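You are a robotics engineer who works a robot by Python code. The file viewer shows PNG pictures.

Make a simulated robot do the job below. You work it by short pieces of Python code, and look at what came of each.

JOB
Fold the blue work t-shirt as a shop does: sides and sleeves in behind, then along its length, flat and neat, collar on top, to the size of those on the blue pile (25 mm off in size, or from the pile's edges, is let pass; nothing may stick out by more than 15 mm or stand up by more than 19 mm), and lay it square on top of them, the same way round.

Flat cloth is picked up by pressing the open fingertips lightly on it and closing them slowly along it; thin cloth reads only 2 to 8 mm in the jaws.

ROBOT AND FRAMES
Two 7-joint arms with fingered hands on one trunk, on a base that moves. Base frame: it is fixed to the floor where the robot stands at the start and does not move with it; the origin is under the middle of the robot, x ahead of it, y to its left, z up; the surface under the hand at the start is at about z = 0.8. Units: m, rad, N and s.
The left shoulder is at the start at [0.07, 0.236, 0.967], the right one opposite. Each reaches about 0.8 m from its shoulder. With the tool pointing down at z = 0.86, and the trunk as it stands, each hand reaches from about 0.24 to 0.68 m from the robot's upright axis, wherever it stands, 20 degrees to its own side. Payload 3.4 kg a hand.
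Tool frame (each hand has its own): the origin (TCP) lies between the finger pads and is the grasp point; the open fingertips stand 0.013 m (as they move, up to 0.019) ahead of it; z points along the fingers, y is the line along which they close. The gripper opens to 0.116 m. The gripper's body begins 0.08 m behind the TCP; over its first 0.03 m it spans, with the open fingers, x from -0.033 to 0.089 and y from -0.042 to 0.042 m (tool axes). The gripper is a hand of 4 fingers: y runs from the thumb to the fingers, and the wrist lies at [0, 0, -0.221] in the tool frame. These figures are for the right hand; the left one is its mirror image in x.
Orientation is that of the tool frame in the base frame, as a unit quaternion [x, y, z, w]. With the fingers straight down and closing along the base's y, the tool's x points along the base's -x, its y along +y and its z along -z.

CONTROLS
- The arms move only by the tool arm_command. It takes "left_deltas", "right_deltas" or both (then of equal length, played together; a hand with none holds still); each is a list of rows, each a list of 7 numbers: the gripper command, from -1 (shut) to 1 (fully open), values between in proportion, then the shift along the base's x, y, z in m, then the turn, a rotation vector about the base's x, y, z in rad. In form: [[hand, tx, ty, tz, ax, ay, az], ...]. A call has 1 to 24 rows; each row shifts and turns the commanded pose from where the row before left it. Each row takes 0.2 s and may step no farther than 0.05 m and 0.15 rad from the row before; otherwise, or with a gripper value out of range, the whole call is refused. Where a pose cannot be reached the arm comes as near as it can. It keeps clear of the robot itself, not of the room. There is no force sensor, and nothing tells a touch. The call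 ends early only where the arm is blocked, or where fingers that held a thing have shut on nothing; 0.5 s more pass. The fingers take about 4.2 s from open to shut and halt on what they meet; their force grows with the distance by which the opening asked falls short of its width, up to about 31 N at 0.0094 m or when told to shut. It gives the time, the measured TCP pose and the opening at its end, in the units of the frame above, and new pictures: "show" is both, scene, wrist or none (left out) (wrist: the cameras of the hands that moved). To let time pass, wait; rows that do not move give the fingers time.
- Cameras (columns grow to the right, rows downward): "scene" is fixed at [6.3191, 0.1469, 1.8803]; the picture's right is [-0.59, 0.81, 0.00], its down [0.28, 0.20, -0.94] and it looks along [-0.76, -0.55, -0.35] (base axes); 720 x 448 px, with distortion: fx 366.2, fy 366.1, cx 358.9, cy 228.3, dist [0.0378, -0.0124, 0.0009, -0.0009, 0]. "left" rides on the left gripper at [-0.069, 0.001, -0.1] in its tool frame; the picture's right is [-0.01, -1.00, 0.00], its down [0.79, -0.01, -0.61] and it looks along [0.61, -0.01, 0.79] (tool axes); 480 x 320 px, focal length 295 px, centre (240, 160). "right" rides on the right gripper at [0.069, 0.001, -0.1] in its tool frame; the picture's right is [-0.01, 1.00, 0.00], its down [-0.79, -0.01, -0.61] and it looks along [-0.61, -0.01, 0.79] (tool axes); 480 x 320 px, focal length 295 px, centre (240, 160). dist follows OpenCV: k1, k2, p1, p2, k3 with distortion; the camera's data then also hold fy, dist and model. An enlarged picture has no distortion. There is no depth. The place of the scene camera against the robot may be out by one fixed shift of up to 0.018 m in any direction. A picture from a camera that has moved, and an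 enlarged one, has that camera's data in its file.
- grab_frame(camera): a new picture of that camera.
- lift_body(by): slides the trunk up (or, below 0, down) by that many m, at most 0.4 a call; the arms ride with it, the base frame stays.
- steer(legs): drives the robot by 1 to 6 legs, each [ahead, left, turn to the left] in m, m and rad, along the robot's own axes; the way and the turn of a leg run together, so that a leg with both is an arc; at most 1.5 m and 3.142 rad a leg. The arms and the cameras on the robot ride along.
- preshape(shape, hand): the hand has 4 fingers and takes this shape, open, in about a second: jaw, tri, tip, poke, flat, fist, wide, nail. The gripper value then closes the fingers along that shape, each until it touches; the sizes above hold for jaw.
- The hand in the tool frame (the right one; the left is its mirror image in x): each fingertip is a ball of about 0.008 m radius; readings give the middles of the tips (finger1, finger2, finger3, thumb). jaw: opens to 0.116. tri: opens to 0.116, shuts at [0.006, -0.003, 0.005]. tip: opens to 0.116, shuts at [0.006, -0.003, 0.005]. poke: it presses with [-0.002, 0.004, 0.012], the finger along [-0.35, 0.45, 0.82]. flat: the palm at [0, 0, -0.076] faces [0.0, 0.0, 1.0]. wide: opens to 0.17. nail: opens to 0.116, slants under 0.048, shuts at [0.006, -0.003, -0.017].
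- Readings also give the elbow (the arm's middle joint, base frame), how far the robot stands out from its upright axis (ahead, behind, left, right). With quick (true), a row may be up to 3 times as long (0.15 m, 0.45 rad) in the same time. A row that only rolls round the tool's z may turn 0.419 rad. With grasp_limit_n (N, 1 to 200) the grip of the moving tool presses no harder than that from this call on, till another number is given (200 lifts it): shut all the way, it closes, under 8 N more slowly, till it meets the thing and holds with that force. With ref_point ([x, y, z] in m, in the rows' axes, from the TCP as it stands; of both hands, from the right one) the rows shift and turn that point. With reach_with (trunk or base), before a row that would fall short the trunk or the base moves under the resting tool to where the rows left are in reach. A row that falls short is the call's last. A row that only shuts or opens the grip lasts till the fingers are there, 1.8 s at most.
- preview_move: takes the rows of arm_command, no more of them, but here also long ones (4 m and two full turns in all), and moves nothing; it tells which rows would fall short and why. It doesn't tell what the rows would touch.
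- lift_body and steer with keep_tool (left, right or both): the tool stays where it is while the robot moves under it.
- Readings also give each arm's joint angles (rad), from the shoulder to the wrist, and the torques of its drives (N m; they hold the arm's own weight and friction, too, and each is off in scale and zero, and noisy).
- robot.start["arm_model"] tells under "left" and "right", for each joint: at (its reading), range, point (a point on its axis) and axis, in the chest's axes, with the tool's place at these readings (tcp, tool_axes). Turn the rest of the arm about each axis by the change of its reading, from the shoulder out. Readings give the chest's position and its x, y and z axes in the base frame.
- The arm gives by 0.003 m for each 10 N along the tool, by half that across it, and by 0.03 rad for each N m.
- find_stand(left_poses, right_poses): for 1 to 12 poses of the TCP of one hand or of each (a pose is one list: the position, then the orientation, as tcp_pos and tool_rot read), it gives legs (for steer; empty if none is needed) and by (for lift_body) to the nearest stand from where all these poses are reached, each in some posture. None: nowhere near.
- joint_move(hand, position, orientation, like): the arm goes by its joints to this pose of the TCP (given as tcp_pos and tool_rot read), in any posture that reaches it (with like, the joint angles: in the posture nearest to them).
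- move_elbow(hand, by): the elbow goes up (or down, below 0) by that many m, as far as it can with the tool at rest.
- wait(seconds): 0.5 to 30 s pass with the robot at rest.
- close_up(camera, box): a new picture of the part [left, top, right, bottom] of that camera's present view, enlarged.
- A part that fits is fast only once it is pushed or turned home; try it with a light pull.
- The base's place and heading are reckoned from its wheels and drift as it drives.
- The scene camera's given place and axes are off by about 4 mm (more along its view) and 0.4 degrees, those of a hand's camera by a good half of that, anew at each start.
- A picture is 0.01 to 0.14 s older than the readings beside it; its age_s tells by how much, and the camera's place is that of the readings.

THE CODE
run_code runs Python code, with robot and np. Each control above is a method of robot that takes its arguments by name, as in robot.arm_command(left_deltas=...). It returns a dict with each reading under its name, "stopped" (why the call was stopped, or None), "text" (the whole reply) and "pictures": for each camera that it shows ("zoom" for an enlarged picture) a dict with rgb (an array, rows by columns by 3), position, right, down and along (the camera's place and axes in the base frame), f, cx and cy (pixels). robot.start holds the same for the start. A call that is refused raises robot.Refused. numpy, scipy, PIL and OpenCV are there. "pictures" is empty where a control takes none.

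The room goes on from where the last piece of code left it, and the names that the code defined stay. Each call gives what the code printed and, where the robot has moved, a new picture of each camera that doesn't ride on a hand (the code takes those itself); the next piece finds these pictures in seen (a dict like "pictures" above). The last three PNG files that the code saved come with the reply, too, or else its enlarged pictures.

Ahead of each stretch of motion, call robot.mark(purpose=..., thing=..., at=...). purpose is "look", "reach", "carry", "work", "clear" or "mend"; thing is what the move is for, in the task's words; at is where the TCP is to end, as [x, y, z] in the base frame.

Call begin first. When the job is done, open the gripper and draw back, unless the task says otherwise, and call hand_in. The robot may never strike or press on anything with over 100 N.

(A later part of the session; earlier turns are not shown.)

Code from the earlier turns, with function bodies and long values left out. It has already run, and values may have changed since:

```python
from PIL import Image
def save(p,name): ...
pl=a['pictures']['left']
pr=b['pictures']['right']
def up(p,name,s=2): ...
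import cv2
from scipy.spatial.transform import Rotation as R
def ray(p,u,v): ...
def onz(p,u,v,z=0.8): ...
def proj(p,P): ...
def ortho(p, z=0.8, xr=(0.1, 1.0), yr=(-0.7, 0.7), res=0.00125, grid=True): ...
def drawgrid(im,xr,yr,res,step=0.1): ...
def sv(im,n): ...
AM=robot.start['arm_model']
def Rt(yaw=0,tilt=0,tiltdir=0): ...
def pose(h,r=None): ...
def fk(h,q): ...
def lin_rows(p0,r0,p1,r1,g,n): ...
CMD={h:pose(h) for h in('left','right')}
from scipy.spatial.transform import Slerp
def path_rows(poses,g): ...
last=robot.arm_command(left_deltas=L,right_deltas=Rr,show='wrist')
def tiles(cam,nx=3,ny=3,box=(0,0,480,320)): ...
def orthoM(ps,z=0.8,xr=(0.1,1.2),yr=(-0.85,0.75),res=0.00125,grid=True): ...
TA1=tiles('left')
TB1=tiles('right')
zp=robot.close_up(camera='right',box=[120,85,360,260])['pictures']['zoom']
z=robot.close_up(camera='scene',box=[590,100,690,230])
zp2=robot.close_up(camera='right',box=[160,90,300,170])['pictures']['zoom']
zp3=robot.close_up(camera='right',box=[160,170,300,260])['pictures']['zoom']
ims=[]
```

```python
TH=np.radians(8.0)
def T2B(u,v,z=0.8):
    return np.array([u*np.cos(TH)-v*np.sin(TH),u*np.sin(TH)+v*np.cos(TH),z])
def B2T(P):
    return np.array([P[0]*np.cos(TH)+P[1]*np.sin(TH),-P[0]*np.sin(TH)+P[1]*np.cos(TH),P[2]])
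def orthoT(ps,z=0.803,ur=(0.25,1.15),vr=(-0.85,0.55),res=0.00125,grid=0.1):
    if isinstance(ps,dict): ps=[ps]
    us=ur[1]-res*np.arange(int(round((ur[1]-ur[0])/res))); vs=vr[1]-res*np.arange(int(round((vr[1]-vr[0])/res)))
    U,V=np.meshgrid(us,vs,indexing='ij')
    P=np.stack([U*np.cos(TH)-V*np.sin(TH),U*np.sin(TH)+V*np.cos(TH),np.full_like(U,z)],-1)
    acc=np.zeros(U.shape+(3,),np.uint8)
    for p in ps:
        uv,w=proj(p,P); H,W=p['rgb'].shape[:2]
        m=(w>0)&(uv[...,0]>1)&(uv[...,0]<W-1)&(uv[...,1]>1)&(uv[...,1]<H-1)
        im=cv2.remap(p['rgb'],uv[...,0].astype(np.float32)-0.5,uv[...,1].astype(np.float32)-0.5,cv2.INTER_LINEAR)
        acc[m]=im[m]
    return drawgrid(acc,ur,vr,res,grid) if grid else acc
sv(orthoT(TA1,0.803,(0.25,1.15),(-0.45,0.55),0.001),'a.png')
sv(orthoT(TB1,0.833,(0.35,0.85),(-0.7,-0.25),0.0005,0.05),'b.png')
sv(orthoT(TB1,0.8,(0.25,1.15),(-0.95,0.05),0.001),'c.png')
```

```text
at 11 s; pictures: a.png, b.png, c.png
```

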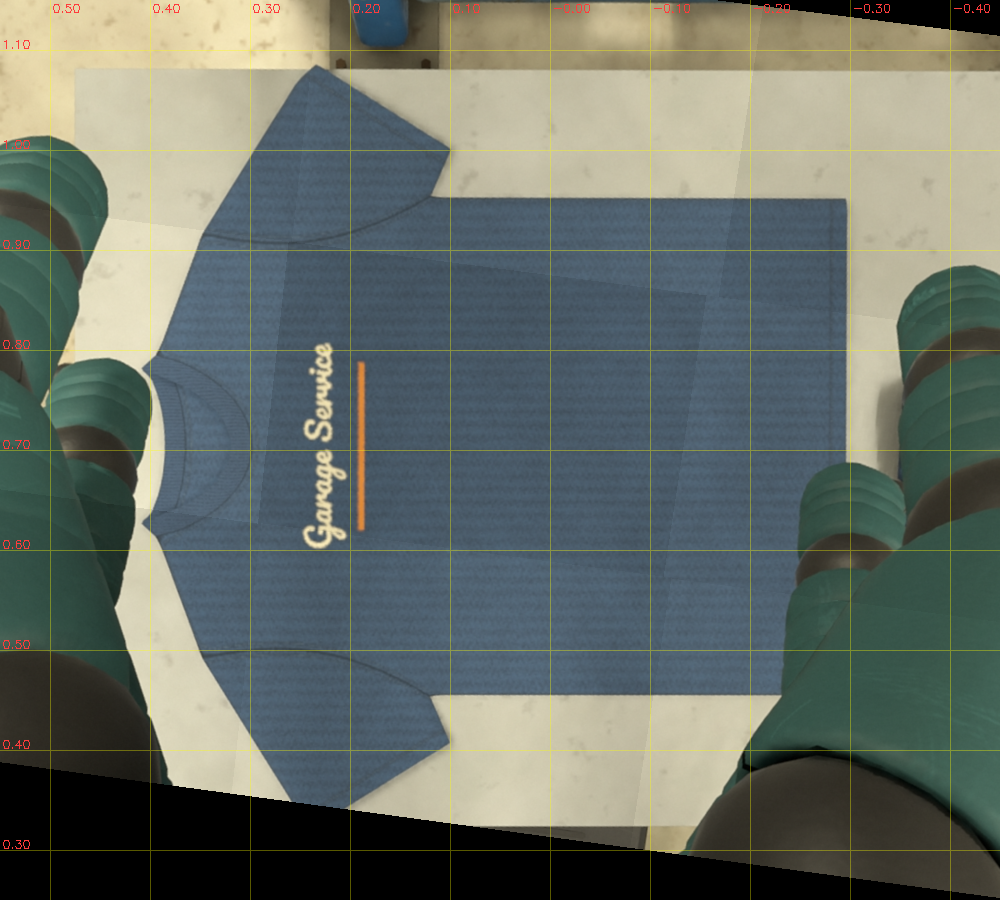

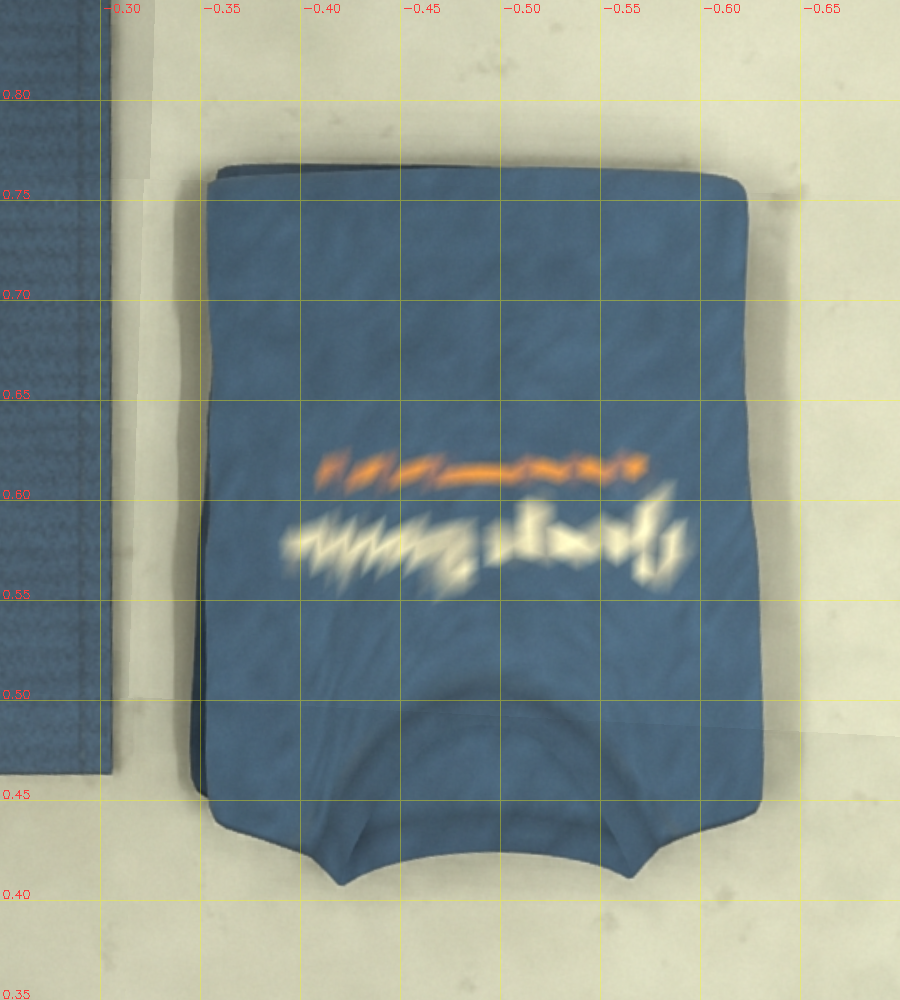

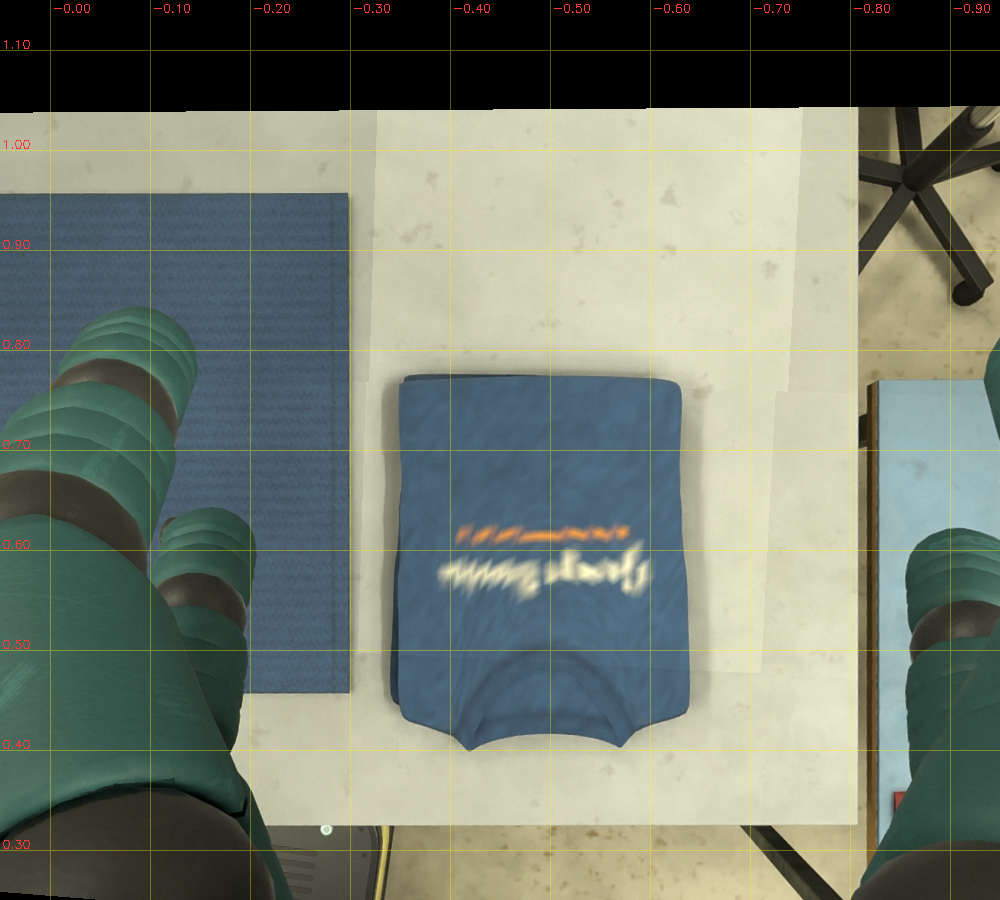

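```python
import os
print(os.cpu_count())
im=Image.fromarray(pl['rgb']).crop((240,130,420,320)).resize((900,950),Image.LANCZOS); im.save('a.png')
z=robot.close_up(camera='scene',box=[606,122,646,182]); pzz=z['pictures']['zoom']; save(pzz,'b.png')
try:
    import numba; print('numba',numba.__version__)
except Exception as e: print(e)
```

```text
2
No module named 'numba'
at 11 s; pictures: a.png, b.png
```

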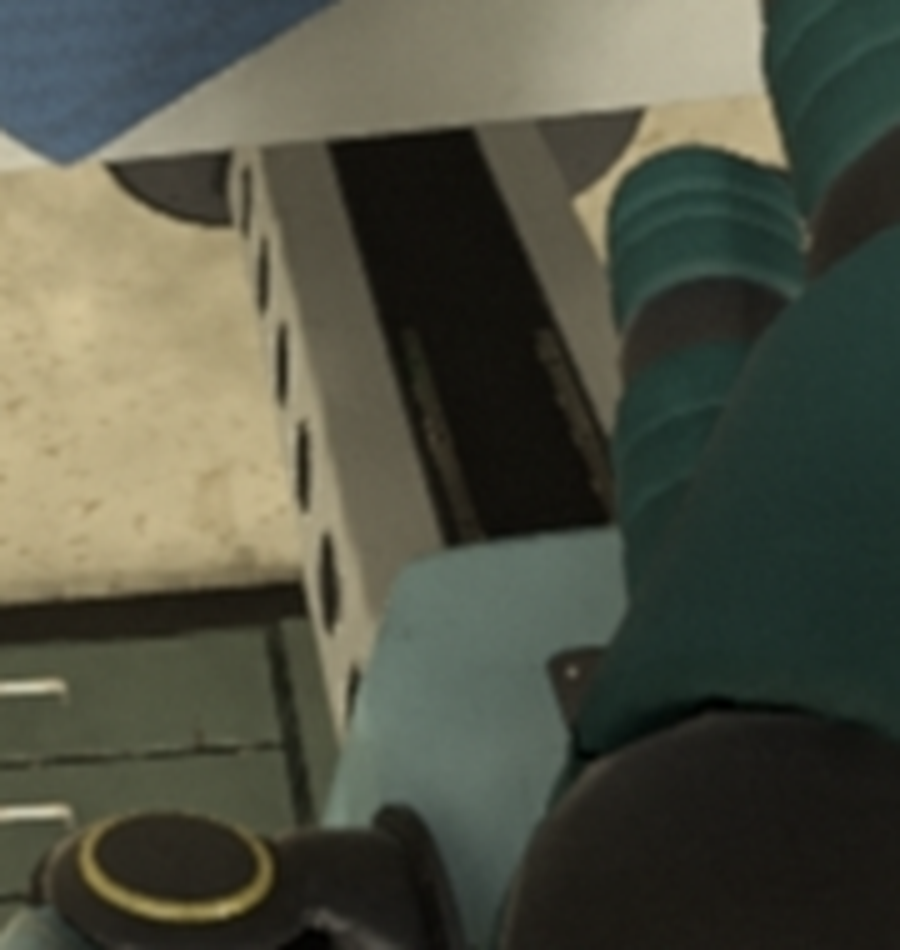

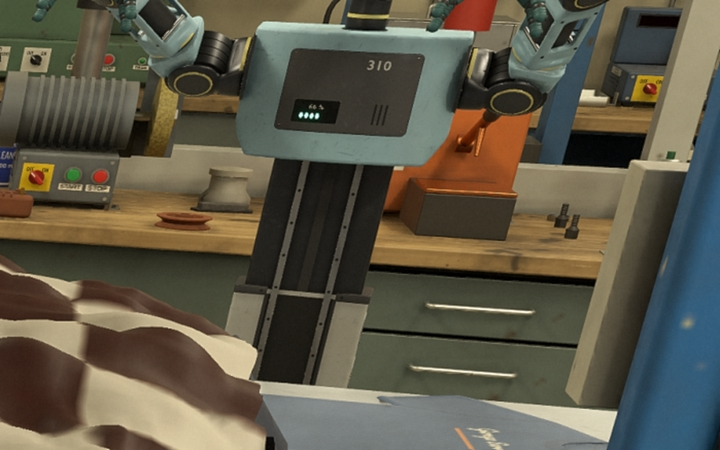

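```python
def c2p(x,y): return 240+x/5,130+y/5
def slope(px):
    o,d=ray(pl,*c2p(*px)); return o,d
for name,Lp,Rp in (('outer',(262,150),(537,125)),('outer2',(360,530),(612,290)),('inner',(330,145),(473,128)),('inner2',(445,545),(610,450))):
    o,d1=slope(Lp);o,d2=slope(Rp)
    s1=d1[1]/d1[0]; s2=d2[1]/d2[0]
    dx=-2*o[1]/(s1+s2); print(name,'x',o[0]+dx,'y',o[1]+s1*dx,'z',o[2]+d1[2]/d1[0]*dx)
o,d=slope((410,565))
for x in (0.08,0.1,0.12,0.14,0.16): print(x,(o+d*(x-o[0])/d[0]).round(3))
# scale from scene zoom
P=np.array([[0.07,0.236,1.317],[0.07,-0.236,1.317],[0.1,0,1.2],[0.1,0.13,1.2]]);print(proj(pzz,P)[0])
```

```text
outer x -0.06637868536050262 y 0.10424955275768788 z 0.32803077443047113
outer2 x -0.06565538884475963 y 0.09986090031963649 z 0.6667590001221088
inner x -0.06453036637256004 y 0.054643937116644836 z 0.3239358671229806
inner2 x -0.06806119881773254 y 0.055406607485217585 z 0.6744910969563407
0.08 [0.08  0.128 0.799]
0.1 [0.1   0.135 0.815]
0.12 [0.12  0.142 0.83 ]
0.14 [0.14  0.149 0.845]
0.16 [0.16  0.156 0.86 ]
[[489.9515368  107.53634696]
 [175.81004362  90.27901658]
 [312.07750667 166.47915892]
 [399.23490741 172.25754822]]
at 11 s; pictures: none, as the robot has not moved
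```

```python
z=robot.close_up(camera='scene',box=[600,175,680,235]); pq=z['pictures']['zoom']
im=pq['rgb'].copy()
for u,v in ((0.325,0.476),(1.08,0.476),(0.325,0.2),(1.08,0.2)):
    a=proj(pq,T2B(u,v,0.8))[0];b=proj(pq,T2B(u,v,0))[0]
    cv2.line(im,tuple(int(t) for t in a),tuple(int(t) for t in b),(255,0,0),1)
sv(im,'a.png')
z=robot.close_up(camera='left',box=[120,0,360,100]); up(z['pictures']['zoom'],'b.png')
z=robot.close_up(camera='right',box=[100,240,400,320]); up(z['pictures']['zoom'],'c.png')
```

```text
at 11 s; pictures: a.png, b.png, c.png
```

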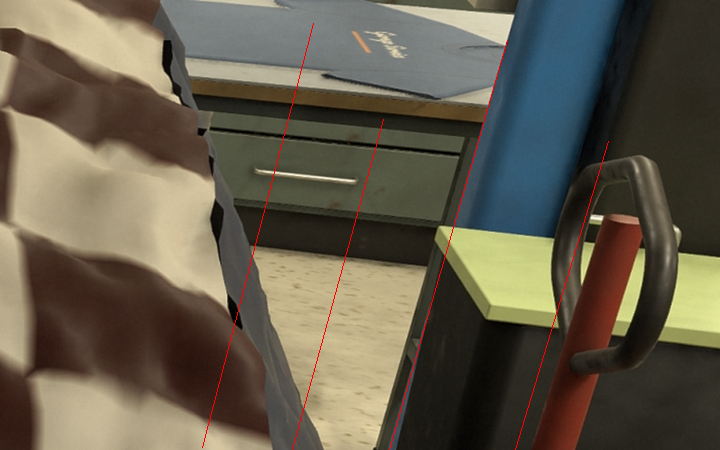

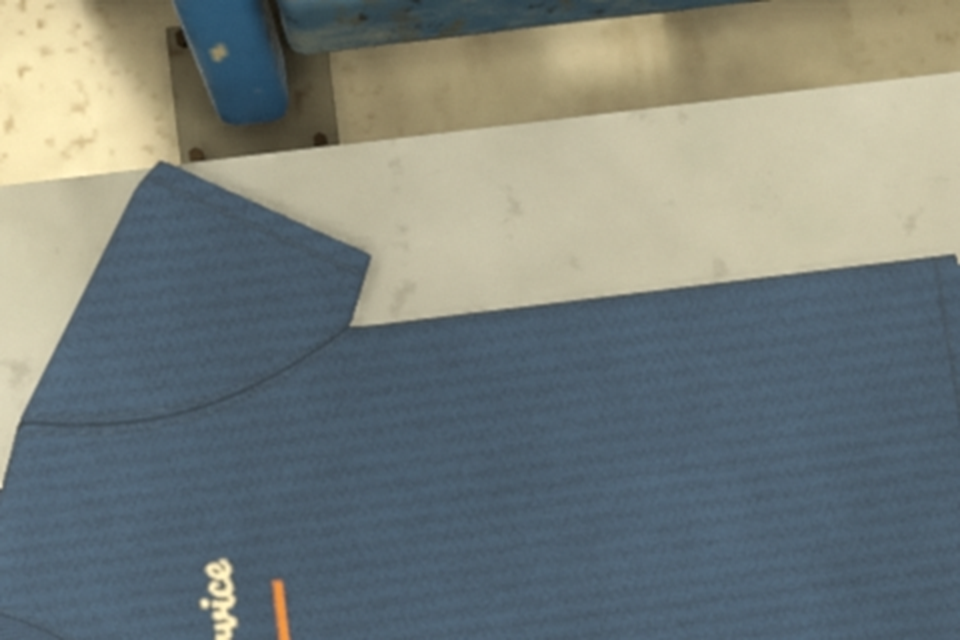

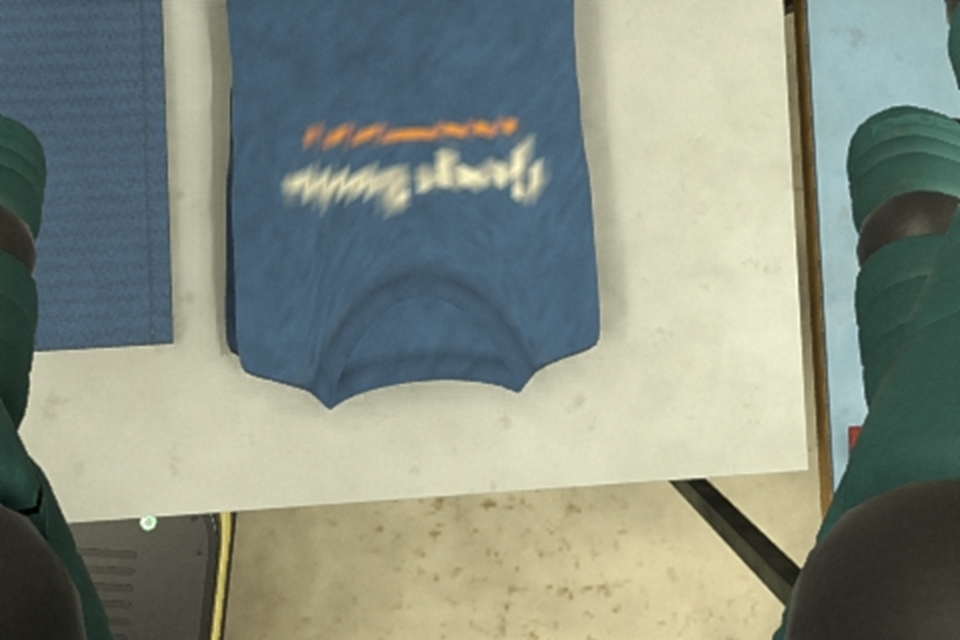

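```python
from scipy.optimize import least_squares
def rotm(a,t):
    K=np.array([[0,-a[2],a[1]],[a[2],0,-a[0]],[-a[1],a[0],0]]); return np.eye(3)+np.sin(t)*K+(1-np.cos(t))*K@K
MD={h:dict(ax=np.array(AM[h]['axis'])/np.linalg.norm(AM[h]['axis'],axis=1)[:,None],pt=np.array(AM[h]['point']),at=np.array(AM[h]['at']),rg=np.array(AM[h]['range']),tcp=np.array(AM[h]['tcp']),ta=np.array(AM[h]['tool_axes']).T) for h in('left','right')}
def fk(h,q):
    m=MD[h]; Rm=np.eye(3); t=np.zeros(3); pts=np.zeros((7,3));axs=np.zeros((7,3))
    for i in range(7):
        a=m['ax'][i];p=m['pt'][i]; pts[i]=Rm@p+t;axs[i]=Rm@a
        Ri=rotm(a,q[i]-m['at'][i]); t=Rm@(p-Ri@p)+t; Rm=Rm@Ri
    return Rm@m['tcp']+t, Rm@m['ta'], pts,axs
def ik(h,P,Rm,q0,it=80):
    q=np.array(q0,float); rg=MD[h]['rg']; mid=rg.mean(1); half=(rg[:,1]-rg[:,0])/2
    for k in range(it):
        p,Q,pts,axs=fk(h,q)
        e=np.r_[P-p,0.25*R.from_matrix(Rm@Q.T).as_rotvec()]
        J=np.vstack([np.cross(axs,p-pts).T,0.25*axs.T])
        Jp=J.T@np.linalg.inv(J@J.T+1e-4*np.eye(6))
        g=-((q-mid)/half)**5*0.3 if k<it-15 else np.zeros(7)
        dq=Jp@e+(np.eye(7)-Jp@J)@g
        dq*=min(1,0.3/max(1e-9,abs(dq).max()))
        q=np.clip(q+dq,rg[:,0]+0.02,rg[:,1]-0.02)
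    p,Q,pts,axs=fk(h,q)
    return q,np.linalg.norm(P-p),np.linalg.norm(R.from_matrix(Rm@Q.T).as_rotvec()),pts[3]
def ikT(h,u,v,z,rot,stand,q0):
    # stand=(u,v,heading_deg in table frame,chest z); rot in the table frame
    Rz=R.from_euler('z',-stand[2],degrees=True)
    return ik(h,Rz.apply([u-stand[0],v-stand[1],z-stand[3]]),(Rz*rot).as_matrix(),q0)
qn=np.array([1.2,0.8,-1.2,1.6,-0.9,1.3,-0.3])
def test(stand,seq,h,v):
    q=qn.copy()
    if h=='right': q[4:]=[-0.9,1.3,-0.3]
    for u,z,t in seq:
        q,ep,er,el=ikT(h,u,v,z,Rt(90,t,0),stand,q)
        print('  ',h,u,z,t,q.round(2),'err %.3f %.2f'%(ep,er),'elb',(el+[stand[0],stand[1],stand[3]]).round(2))
seq=[(0.564,0.82,0),(0.72,1.07,0),(0.42,0.83,25),(0.68,0.82,0),(0.34,1.06,0),(0.66,0.83,-20)]
for stand in ((0.12,0.035,0,1.15),(0.16,0.035,0,1.2)):
    print(stand); test(stand,seq,'left',0.335); test(stand,seq,'right',-0.266)
```

```text
(0.12, 0.035, 0, 1.15)
   left 0.564 0.82 0 [ 1.24  1.14 -1.51  1.83 -1.77  1.37  0.71] err 0.000 0.00 elb [0.32 0.51 1.11]
   left 0.72 1.07 0 [ 1.91  0.52 -1.79  0.79 -1.33  1.75  0.25] err 0.000 0.00 elb [0.43 0.38 1.23]
   left 0.42 0.83 25 [ 0.75  1.87 -1.47  2.49 -2.59  0.88  1.23] err 0.093 0.20 elb [0.15 0.54 1.19]
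   left 0.68 0.82 0 [ 1.36  0.76 -1.59  1.2  -1.65  1.36  0.45] err 0.000 0.00 elb [0.4  0.44 1.11]
   left 0.34 1.06 0 [ 0.94  2.18 -0.37  2.49 -0.83  1.58  0.64] err 0.035 0.11 elb [0.08 0.5  1.26]
   left 0.66 0.83 -20 [-1.13  2.55  0.57  0.9  -0.68  1.38  0.13] err 0.138 0.32 elb [0.41 0.41 1.23]
   right 0.564 0.82 0 [ 1.24  1.14 -1.52  1.83 -1.77  1.37  0.71] err 0.000 0.00 elb [ 0.32 -0.44  1.11]
   right 0.72 1.07 0 [ 1.91  0.52 -1.79  0.79 -1.33  1.75  0.25] err 0.000 0.00 elb [ 0.43 -0.31  1.23]
   right 0.42 0.83 25 [ 0.75  1.87 -1.47  2.49 -2.59  0.89  1.24] err 0.095 0.20 elb [ 0.15 -0.47  1.19]
   right 0.68 0.82 0 [ 1.37  0.76 -1.6   1.2  -1.65  1.37  0.45] err 0.000 0.00 elb [ 0.4  -0.37  1.11]
   right 0.34 1.06 0 [ 0.94  2.18 -0.36  2.49 -0.83  1.58  0.64] err 0.035 0.11 elb [ 0.08 -0.43  1.26]
   right 0.66 0.83 -20 [-1.13  2.55  0.57  0.9  -0.68  1.38  0.13] err 0.138 0.32 elb [ 0.41 -0.34  1.23]
(0.16, 0.035, 0, 1.2)
   left 0.564 0.82 0 [ 1.02  1.2  -1.45  1.92 -1.9   1.28  0.76] err 0.000 0.00 elb [0.34 0.51 1.14]
   left 0.72 1.07 0 [ 1.87  0.77 -1.76  1.22 -1.37  1.66  0.45] err 0.000 0.00 elb [0.44 0.44 1.26]
   left 0.42 0.83 25 [ 0.78  1.8  -1.82  2.49 -2.84  0.86  1.44] err 0.068 0.22 elb [0.2  0.54 1.22]
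   left 0.68 0.82 0 [ 1.22  0.86 -1.56  1.36 -1.75  1.28  0.53] err 0.000 0.00 elb [0.42 0.46 1.13]
   left 0.34 1.06 0 [ 1.43  2.35 -0.89  2.49 -0.98  1.64  0.54] err 0.103 0.34 elb [0.06 0.48 1.24]
   left 0.66 0.83 -20 [ 1.32  0.63 -1.7   0.97 -1.46  1.56  0.33] err 0.000 0.00 elb [0.46 0.41 1.14]
   right 0.564 0.82 0 [ 1.02  1.2  -1.45  1.92 -1.9   1.28  0.77] err 0.000 0.00 elb [ 0.34 -0.45  1.14]
   right 0.72 1.07 0 [ 1.87  0.77 -1.76  1.22 -1.37  1.66  0.45] err 0.000 0.00 elb [ 0.44 -0.37  1.26]
   right 0.42 0.83 25 [ 0.77  1.8  -1.81  2.49 -2.84  0.86  1.44] err 0.070 0.23 elb [ 0.2  -0.47  1.22]
   right 0.68 0.82 0 [ 1.22  0.85 -1.56  1.37 -1.75  1.28  0.54] err 0.000 0.00 elb [ 0.42 -0.39  1.13]
   right 0.34 1.06 0 [ 1.42  2.35 -0.88  2.49 -0.98  1.64  0.55] err 0.104 0.34 elb [ 0.06 -0.41  1.24]
   right 0.66 0.83 -20 [ 1.32  0.63 -1.7   0.97 -1.46  1.56  0.34] err 0.000 0.00 elb [ 0.46 -0.34  1.14]
at 11 s; pictures: none, as the robot has not moved
```

```python
def basepose(r=None):
    r=r or last; return np.array(r['robot x, y, heading'])
def leg_to(u,v,hd_deg=0):
    x,y,th=basepose(); P=T2B(u,v); dth=TH+np.radians(hd_deg)-th
    d=np.array([P[0]-x,P[1]-y]); c,s=np.cos(th),np.sin(th); d=np.array([c*d[0]+s*d[1],-s*d[0]+c*d[1]])
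    if abs(dth)>1e-4:
        V=np.array([[np.sin(dth),-(1-np.cos(dth))],[1-np.cos(dth),np.sin(dth)]])/dth; d=np.linalg.solve(V,d)
    return [float(d[0]),float(d[1]),float(dth)]
def RT(yaw,tilt=0,tiltdir=0): # in table frame -> base
    return R.from_euler('z',TH)*Rt(yaw,tilt,tiltdir)
def brief(r):
    print('t',r['time_s'],'stopped',r['stopped'],'base',r['robot x, y, heading'],'chest',r['chest position'])
    for h in('left','right'):
        p,q=pose(h,r); e=(R.from_euler('z',-TH)*q).as_matrix()
        print(h,'T',B2T(p).round(4),'w',r[h+'_width'],'zaxis',e[:,2].round(3),'xaxis',e[:,0].round(3),'q',r[h+'_joint angles'],'tq',r[h+'_joint torques'])
robot.mark(purpose='reach',thing='blue work t-shirt, near fold line',at=list(T2B(0.564,0.335,1.0)))
last=robot.steer(legs=[leg_to(0.12,0.035)]); brief(last)
last=robot.lift_body(by=-0.12); brief(last)
```

```text
t 13.0 stopped None base [0.1145, 0.0518, 0.148] chest [0.1178, 0.0499, 1.3171]
left T [0.7877 0.2095 1.4602] w 0.1159 zaxis [ 0.669  0.01  -0.744] xaxis [-0.743 -0.009 -0.669] q [2.419, 0.267, -2.142, 0.871, -1.122, 1.243, -1.072] tq [11.52, -0.94, 3.42, -4.23, -0.11, -0.44, 0.0]
right T [ 0.7818 -0.3394  1.4403] w 0.1159 zaxis [ 0.641  0.01  -0.767] xaxis [0.758 0.144 0.636] q [2.407, 0.653, -2.152, 0.846, 1.998, -1.285, 1.532] tq [12.86, -5.58, 4.98, -1.26, 0.09, 0.83, -0.13]
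t 15.0 stopped None base [0.1145, 0.0519, 0.149] chest [0.1183, 0.0505, 1.197]
left T [0.7884 0.2099 1.3398] w 0.1159 zaxis [ 0.669  0.01  -0.744] xaxis [-0.743 -0.009 -0.669] q [2.417, 0.267, -2.14, 0.869, -1.122, 1.244, -1.073] tq [12.2, 0.25, 3.33, -3.83, -0.23, -0.54, 0.01]
right T [ 0.7822 -0.3386  1.3209] w 0.1159 zaxis [ 0.641  0.01  -0.767] xaxis [0.758 0.144 0.636] q [2.405, 0.653, -2.142, 0.845, 1.991, -1.29, 1.532] tq [12.87, -4.78, 4.82, -0.75, -0.1, 0.92, -0.06]
at 15 s; pictures: scene
```

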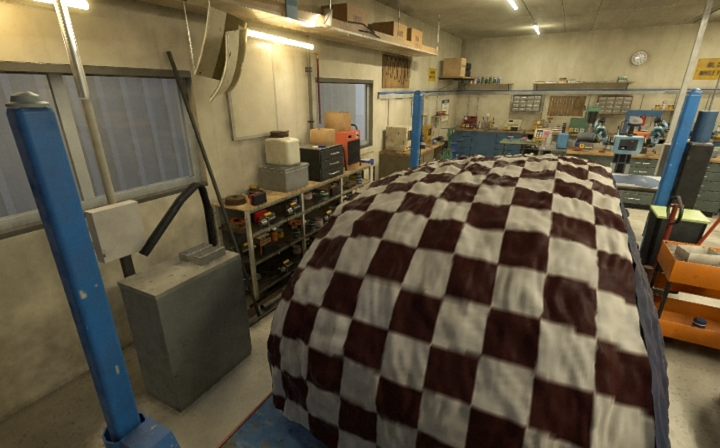

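```python
TA2=tiles('left');TB2=tiles('right')
sv(orthoT(TA2,0.803,(0.25,1.15),(-0.45,0.55),0.001),'a.png')
sv(orthoT(TB2,0.833,(0.35,0.85),(-0.7,-0.25),0.0005,0.05),'b.png')
def ikB(h,P,rot,q0,r=None):
    r=r or last; C=np.array(r['chest position']); A=np.array(r['chest axes'])
    return ik(h,A@(P-C),A@rot.as_matrix(),q0)
qR=ikB('right',T2B(0.564,-0.266,1.0),RT(90),qn); print(qR)
qL=ikB('left',T2B(0.564,0.335,1.0),RT(90),qn); print(qL)
```

```text
(array([ 1.66771988,  1.21135605, -1.60456862,  1.93135227, -1.52028174,
        1.61265322,  0.7317139 ]), np.float64(2.1677797545656835e-16), np.float64(5.897147875853526e-16), array([ 0.18974505, -0.48286657,  0.01117651]))
(array([ 1.67669691,  1.17802006, -1.61962795,  1.90582325, -1.51552109,
        1.60235051,  0.71638523]), np.float64(1.2412670766236366e-16), np.float64(6.059692238144824e-16), array([0.19773434, 0.47684831, 0.01364379]))
at 15 s; pictures: a.png, b.png
```

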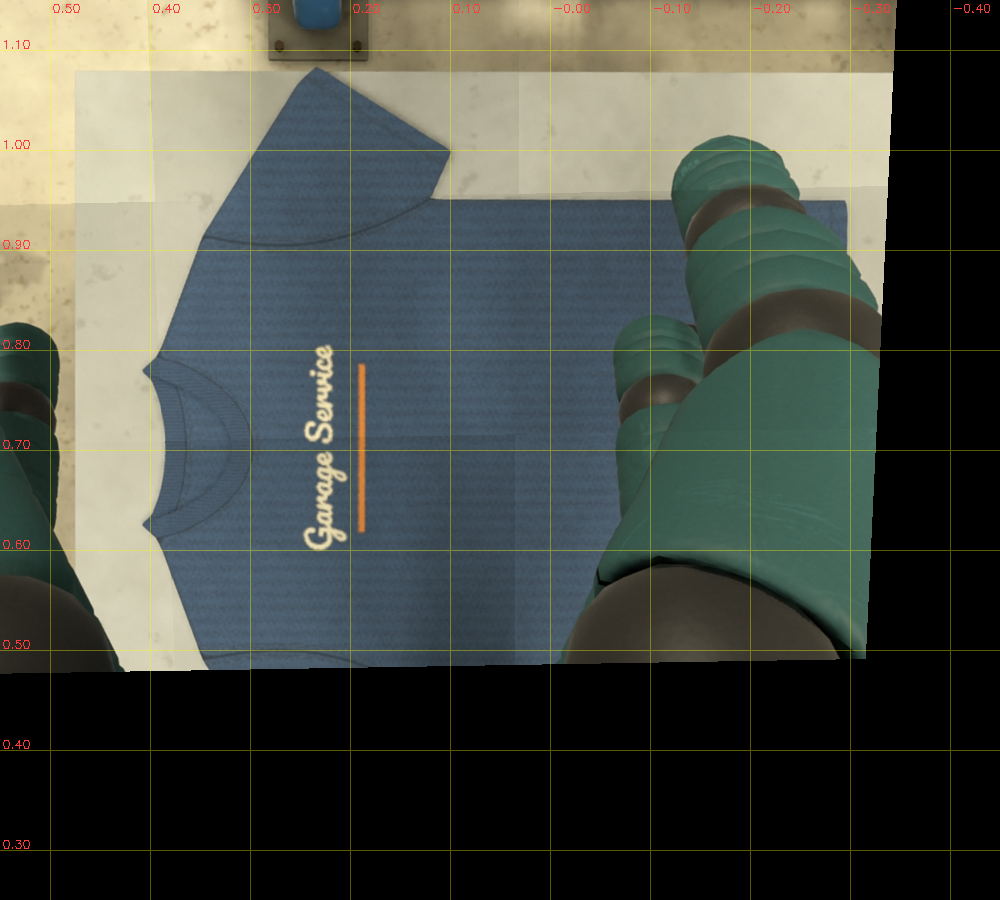

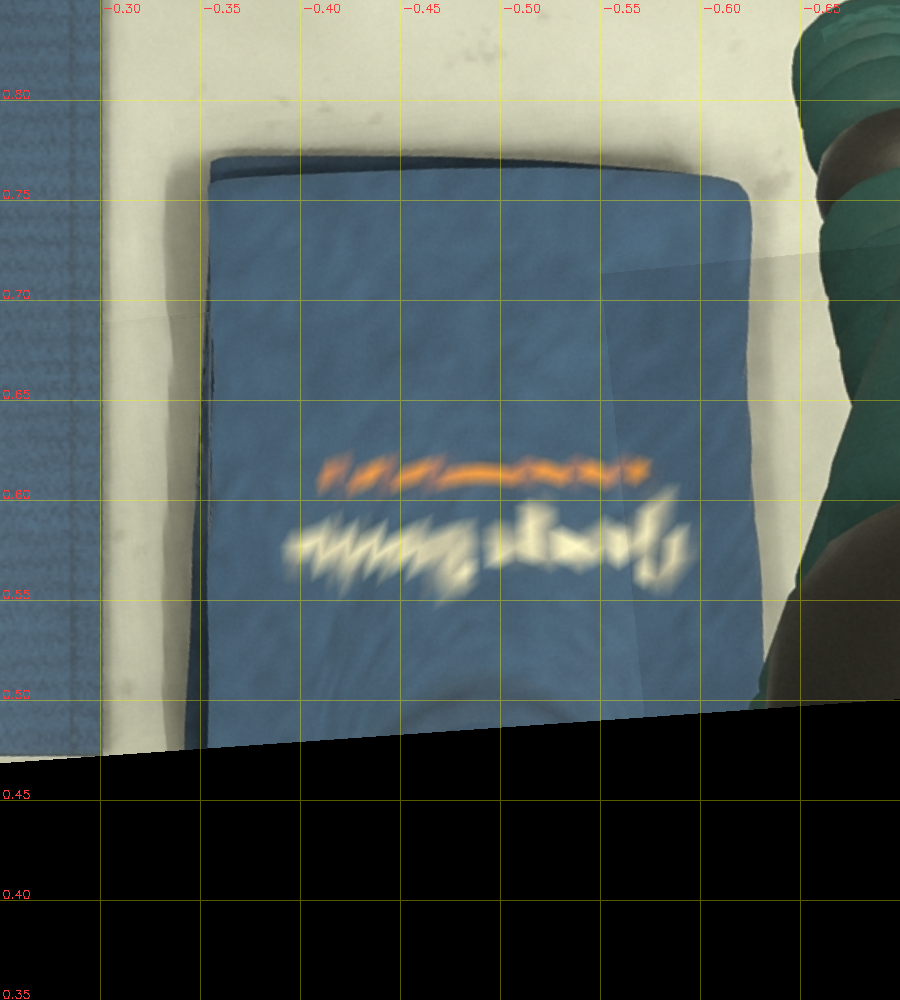

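```python
robot.mark(purpose='reach',thing='blue work t-shirt, near fold line at the hem',at=list(T2B(0.564,-0.266,1.0)))
last=robot.joint_move(hand='right',position=list(T2B(0.564,-0.266,1.0)),orientation=list(RT(90).as_quat()),like=list(qR[0])); brief(last)
```

```text
t 18.8 stopped None base [0.1145, 0.0518, 0.149] chest [0.1178, 0.0502, 1.1975]
left T [0.7883 0.2101 1.3397] w 0.1159 zaxis [ 0.669  0.01  -0.744] xaxis [-0.743 -0.009 -0.669] q [2.419, 0.265, -2.145, 0.871, -1.119, 1.241, -1.073] tq [11.45, -0.5, 3.69, -4.26, -0.09, -0.44, -0.04]
right T [ 0.5636 -0.2662  0.9999] w 0.1159 zaxis [ 0.003  0.003 -1.   ] xaxis [-0.002 -1.    -0.003] q [1.609, 1.225, -1.536, 1.946, -1.536, 1.627, 0.735] tq [10.54, -1.46, 7.2, 2.09, -0.1, 0.13, -0.06]
at 19 s; pictures: scene
```

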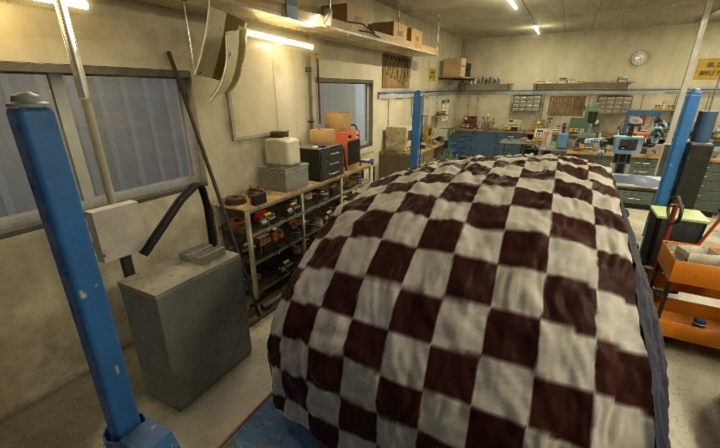

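```python
def G(w): return float(np.clip(2*w/0.116-1,-1,1))
def sync(hs=('left','right')):
    for h in hs: CMD[h]=pose(h)
GR={'left':1.0,'right':1.0}
def interp(h,way,n,ease=True):
    """way: list of (P,rot); spread n steps along the polyline (by length incl. turn)"""
    pts=[CMD[h]]+list(way)
    d=[max(np.linalg.norm(pts[i+1][0]-pts[i][0]),(pts[i+1][1]*pts[i][1].inv()).magnitude()/3,1e-6) for i in range(len(pts)-1)]
    c=np.r_[0,np.cumsum(d)]; s=np.linspace(0,1,n+1)
    if ease: s=0.5*s+0.5*(3*s**2-2*s**3)
    t=np.clip(s*c[-1],0,c[-1]); sl=Slerp(c,R.concatenate([p[1] for p in pts])); PP=np.array([p[0] for p in pts])
    return [(np.array([np.interp(x,c,PP[:,k]) for k in range(3)]),sl(x)) for x in t]
def play(paths,grips=None,show=None,preview=False,**kw):
    global last
    grips=grips or {}
    rows={h+'_deltas':path_rows(p,grips.get(h,GR[h])) for h,p in paths.items()}
    if preview:
        t=robot.preview_move(**rows)['text']; print('\n'.join(l for l in t.split('\n') if 'fingertips at' not in l)); return 'fall short' not in t
    if show: kw['show']=show
    last=robot.arm_command(**rows,**kw)
    for h,p in paths.items():
        CMD[h]=p[-1]; g=grips.get(h,GR[h]); GR[h]=g[-1] if hasattr(g,'__len__') else g
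    brief(last)
    if last['stopped']: print(last['text'])
    return last
sync()
paths={'left':interp('left',[(T2B(0.60,0.32,1.0),RT(80,5,0)),(T2B(0.563,0.335,0.85),RT(90))],20),'right':interp('right',[(T2B(0.563,-0.266,0.85),RT(90))],20)}
if play(paths,preview=True):
    robot.mark(purpose='reach',thing='blue work t-shirt, near fold line',at=list(T2B(0.563,0.335,0.85)))
    play(paths,{'left':G(0.06),'right':G(0.06)},show='wrist')
    A3=last['pictures']['left'];B3=last['pictures']['right'];up(A3,'a.png');up(B3,'b.png')
    print(last['left_fingertips'],last['right_fingertips'])
```

```text
every row is in reach
t 24.2 stopped None base [0.1145, 0.0519, 0.149] chest [0.1174, 0.051, 1.1985]
left T [0.5625 0.335  0.8511] w 0.0605 zaxis [-0.002 -0.004 -1.   ] xaxis [-0.002 -1.     0.004] q [1.698, 1.068, -2.117, 1.829, -1.623, 1.133, 0.742] tq [8.85, -1.21, 6.13, -0.78, 0.08, -0.03, 0.05]
right T [ 0.5643 -0.2659  0.8501] w 0.059 zaxis [-0.003  0.    -1.   ] xaxis [ 0. -1. -0.] q [1.339, 1.155, -1.686, 1.843, -1.756, 1.281, 0.733] tq [10.74, 0.47, 7.0, 2.61, 0.08, 0.08, -0.14]
[[-0.0186, 0.0379, 0.0039], [0.0191, 0.0379, 0.0037], [0.0192, -0.0379, 0.0039], [-0.0186, -0.0378, 0.0053]] [[0.0199, 0.0378, 0.0051], [-0.0186, 0.0375, 0.0051], [-0.0188, -0.0377, 0.0049], [0.0191, -0.0373, 0.0041]]
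at 24 s; pictures: scene, a.png, b.png
```

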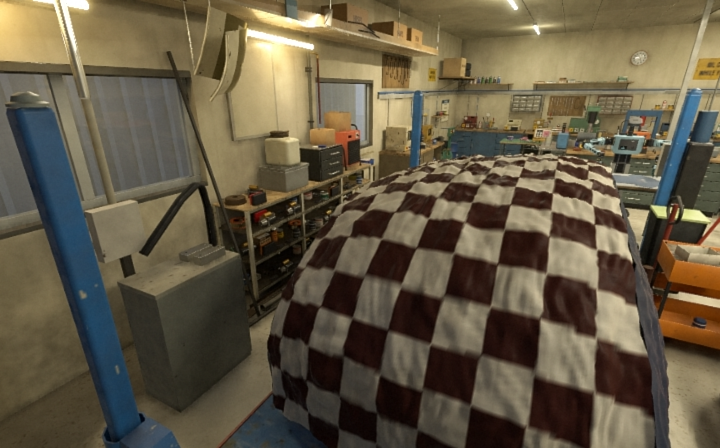

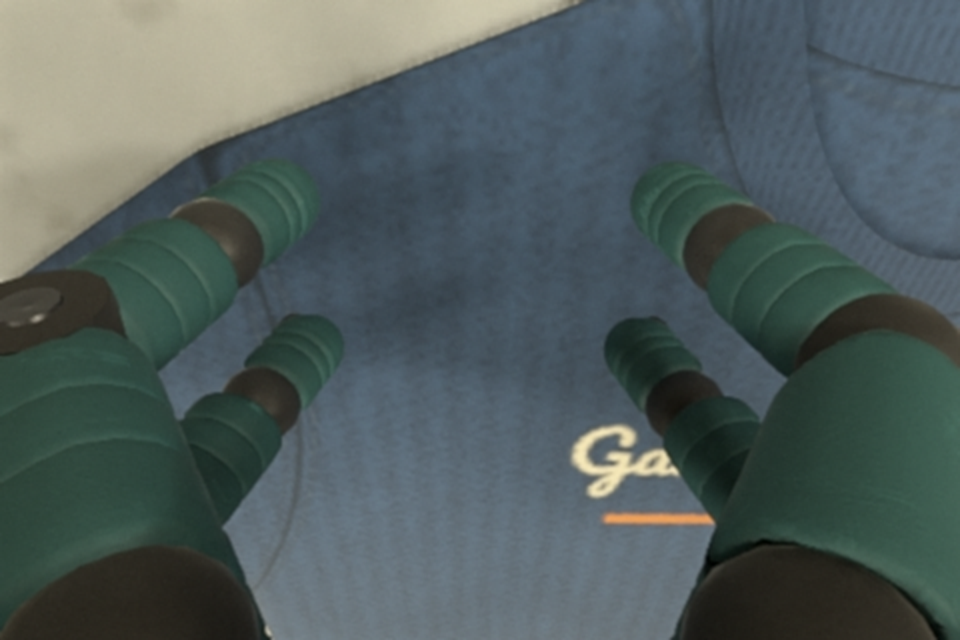

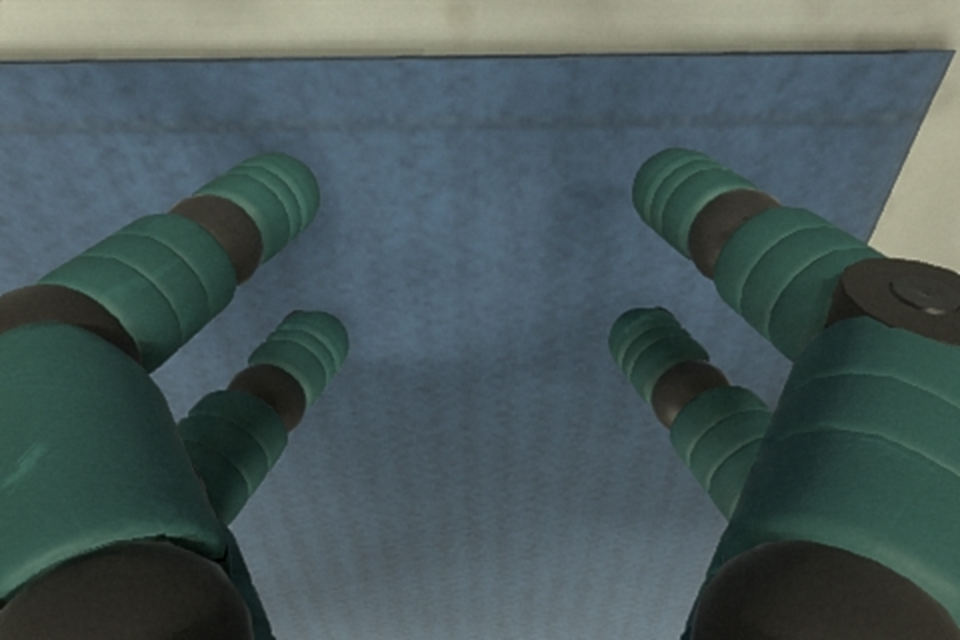

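```python
for zz,n in ((0.800,'a'),(0.806,'b')):
    a=orthoT(A3,zz,(0.42,0.72),(0.15,0.45),0.0006,0.05); b=orthoT(TA1,zz,(0.42,0.72),(0.15,0.45),0.0006,0.05)
    c=orthoT(B3,zz,(0.42,0.72),(-0.35,-0.05),0.0006,0.05); d=orthoT(TB1,zz,(0.42,0.72),(-0.35,-0.05),0.0006,0.05)
    sv(np.vstack([np.hstack([a,b]),np.hstack([c,d])]),n+'.png')
for zz in (0.795,0.8,0.805,0.81):
    print(zz,'shoulder',B2T(onz(A3,101,74.5,zz)).round(4),'bar',B2T(onz(A3,302,259.5,zz)).round(4),'hem',B2T(onz(B3,476.5,25.5,zz)).round(4))
```

```text
0.795 shoulder [0.4853 0.3428 0.795 ] bar [0.6186 0.1711 0.795 ] hem [ 0.4495 -0.2995  0.795 ]
0.8 shoulder [0.4877 0.3448 0.8   ] bar [0.6168 0.1785 0.8   ] hem [ 0.4532 -0.3007  0.8   ]
0.805 shoulder [0.4901 0.3468 0.805 ] bar [0.6149 0.186  0.805 ] hem [ 0.457  -0.3018  0.805 ]
0.81 shoulder [0.4925 0.3488 0.81  ] bar [0.6131 0.1935 0.81  ] hem [ 0.4607 -0.303   0.81  ]
at 24 s; pictures: a.png, b.png
```

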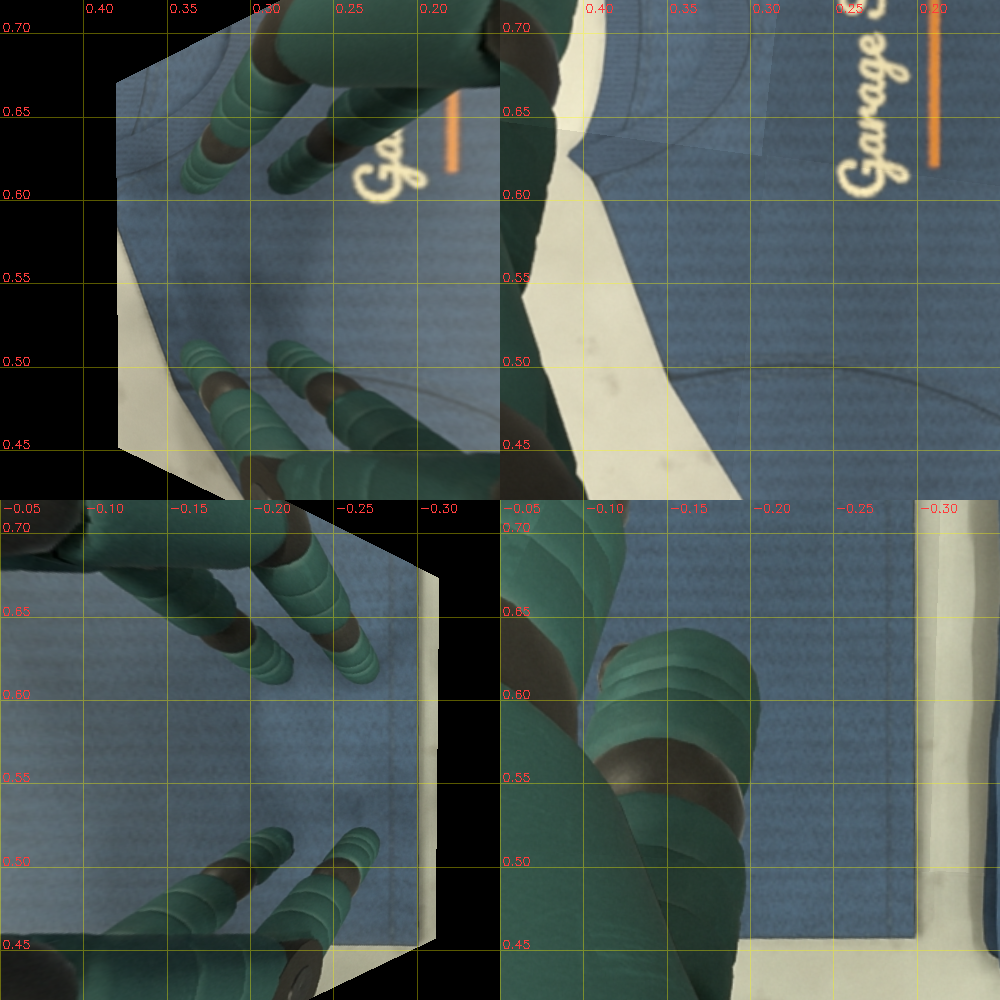

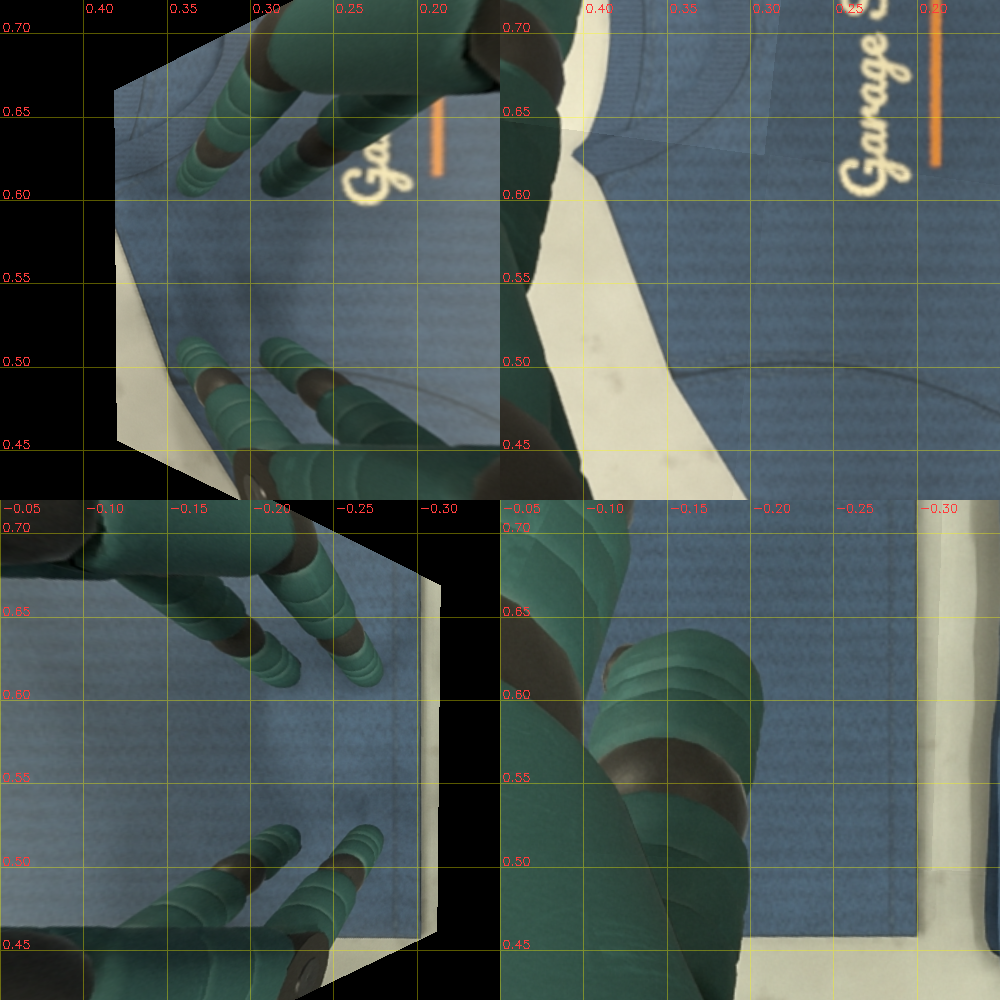

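```python
def fz(r,r0):
    out={}
    for h in('left','right'):
        q=np.array(r[h+'_joint angles']); p,Q,pts,axs=fk(h,q); J=np.cross(axs,p-pts)
        dt=np.array(r[h+'_joint torques'])-np.array(r0[h+'_joint torques'])
        out[h]=round(float(-(J[:4,2]@dt[:4])/(J[:4,2]@J[:4,2])),1)
    return out
r0=last
paths={'left':interp('left',[(T2B(0.564,0.333,0.818),RT(90))],5),'right':interp('right',[(T2B(0.563,-0.270,0.818),RT(90))],5)}
robot.mark(purpose='reach',thing='blue work t-shirt, near fold line',at=list(T2B(0.564,0.333,0.814)))
play(paths,show='wrist'); print(fz(last,r0)); print(last['left_fingertips'],last['right_fingertips'])
def two(r=None,n='a.png'):
    r=r or last
    ims=[Image.fromarray(r['pictures'][h]['rgb']).resize((720,480),Image.LANCZOS) for h in('left','right')]
    sv(np.hstack([np.array(i) for i in ims]),n)
two()
```

```text
t 25.7 stopped None base [0.1145, 0.0519, 0.149] chest [0.1172, 0.0511, 1.1985]
left T [0.5636 0.3332 0.8187] w 0.0605 zaxis [-0.002 -0.004 -1.   ] xaxis [-0.002 -1.     0.004] q [1.62, 1.021, -2.128, 1.77, -1.653, 1.058, 0.75] tq [9.08, -0.81, 6.18, -1.15, -0.03, -0.07, 0.06]
right T [ 0.564  -0.2697  0.8182] w 0.059 zaxis [ 0. -0. -1.] xaxis [ 0. -1.  0.] q [1.279, 1.127, -1.707, 1.787, -1.792, 1.21, 0.721] tq [10.3, 1.7, 6.77, 3.28, -0.03, 0.05, -0.07]
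{'left': -0.4, 'right': 0.7}
[[-0.0186, 0.0379, 0.0039], [0.0191, 0.0379, 0.0037], [0.0192, -0.0379, 0.0039], [-0.0186, -0.0378, 0.0053]] [[0.0199, 0.0378, 0.0051], [-0.0186, 0.0375, 0.0051], [-0.0188, -0.0377, 0.0049], [0.0191, -0.0373, 0.0041]]
at 26 s; pictures: scene, a.png
```

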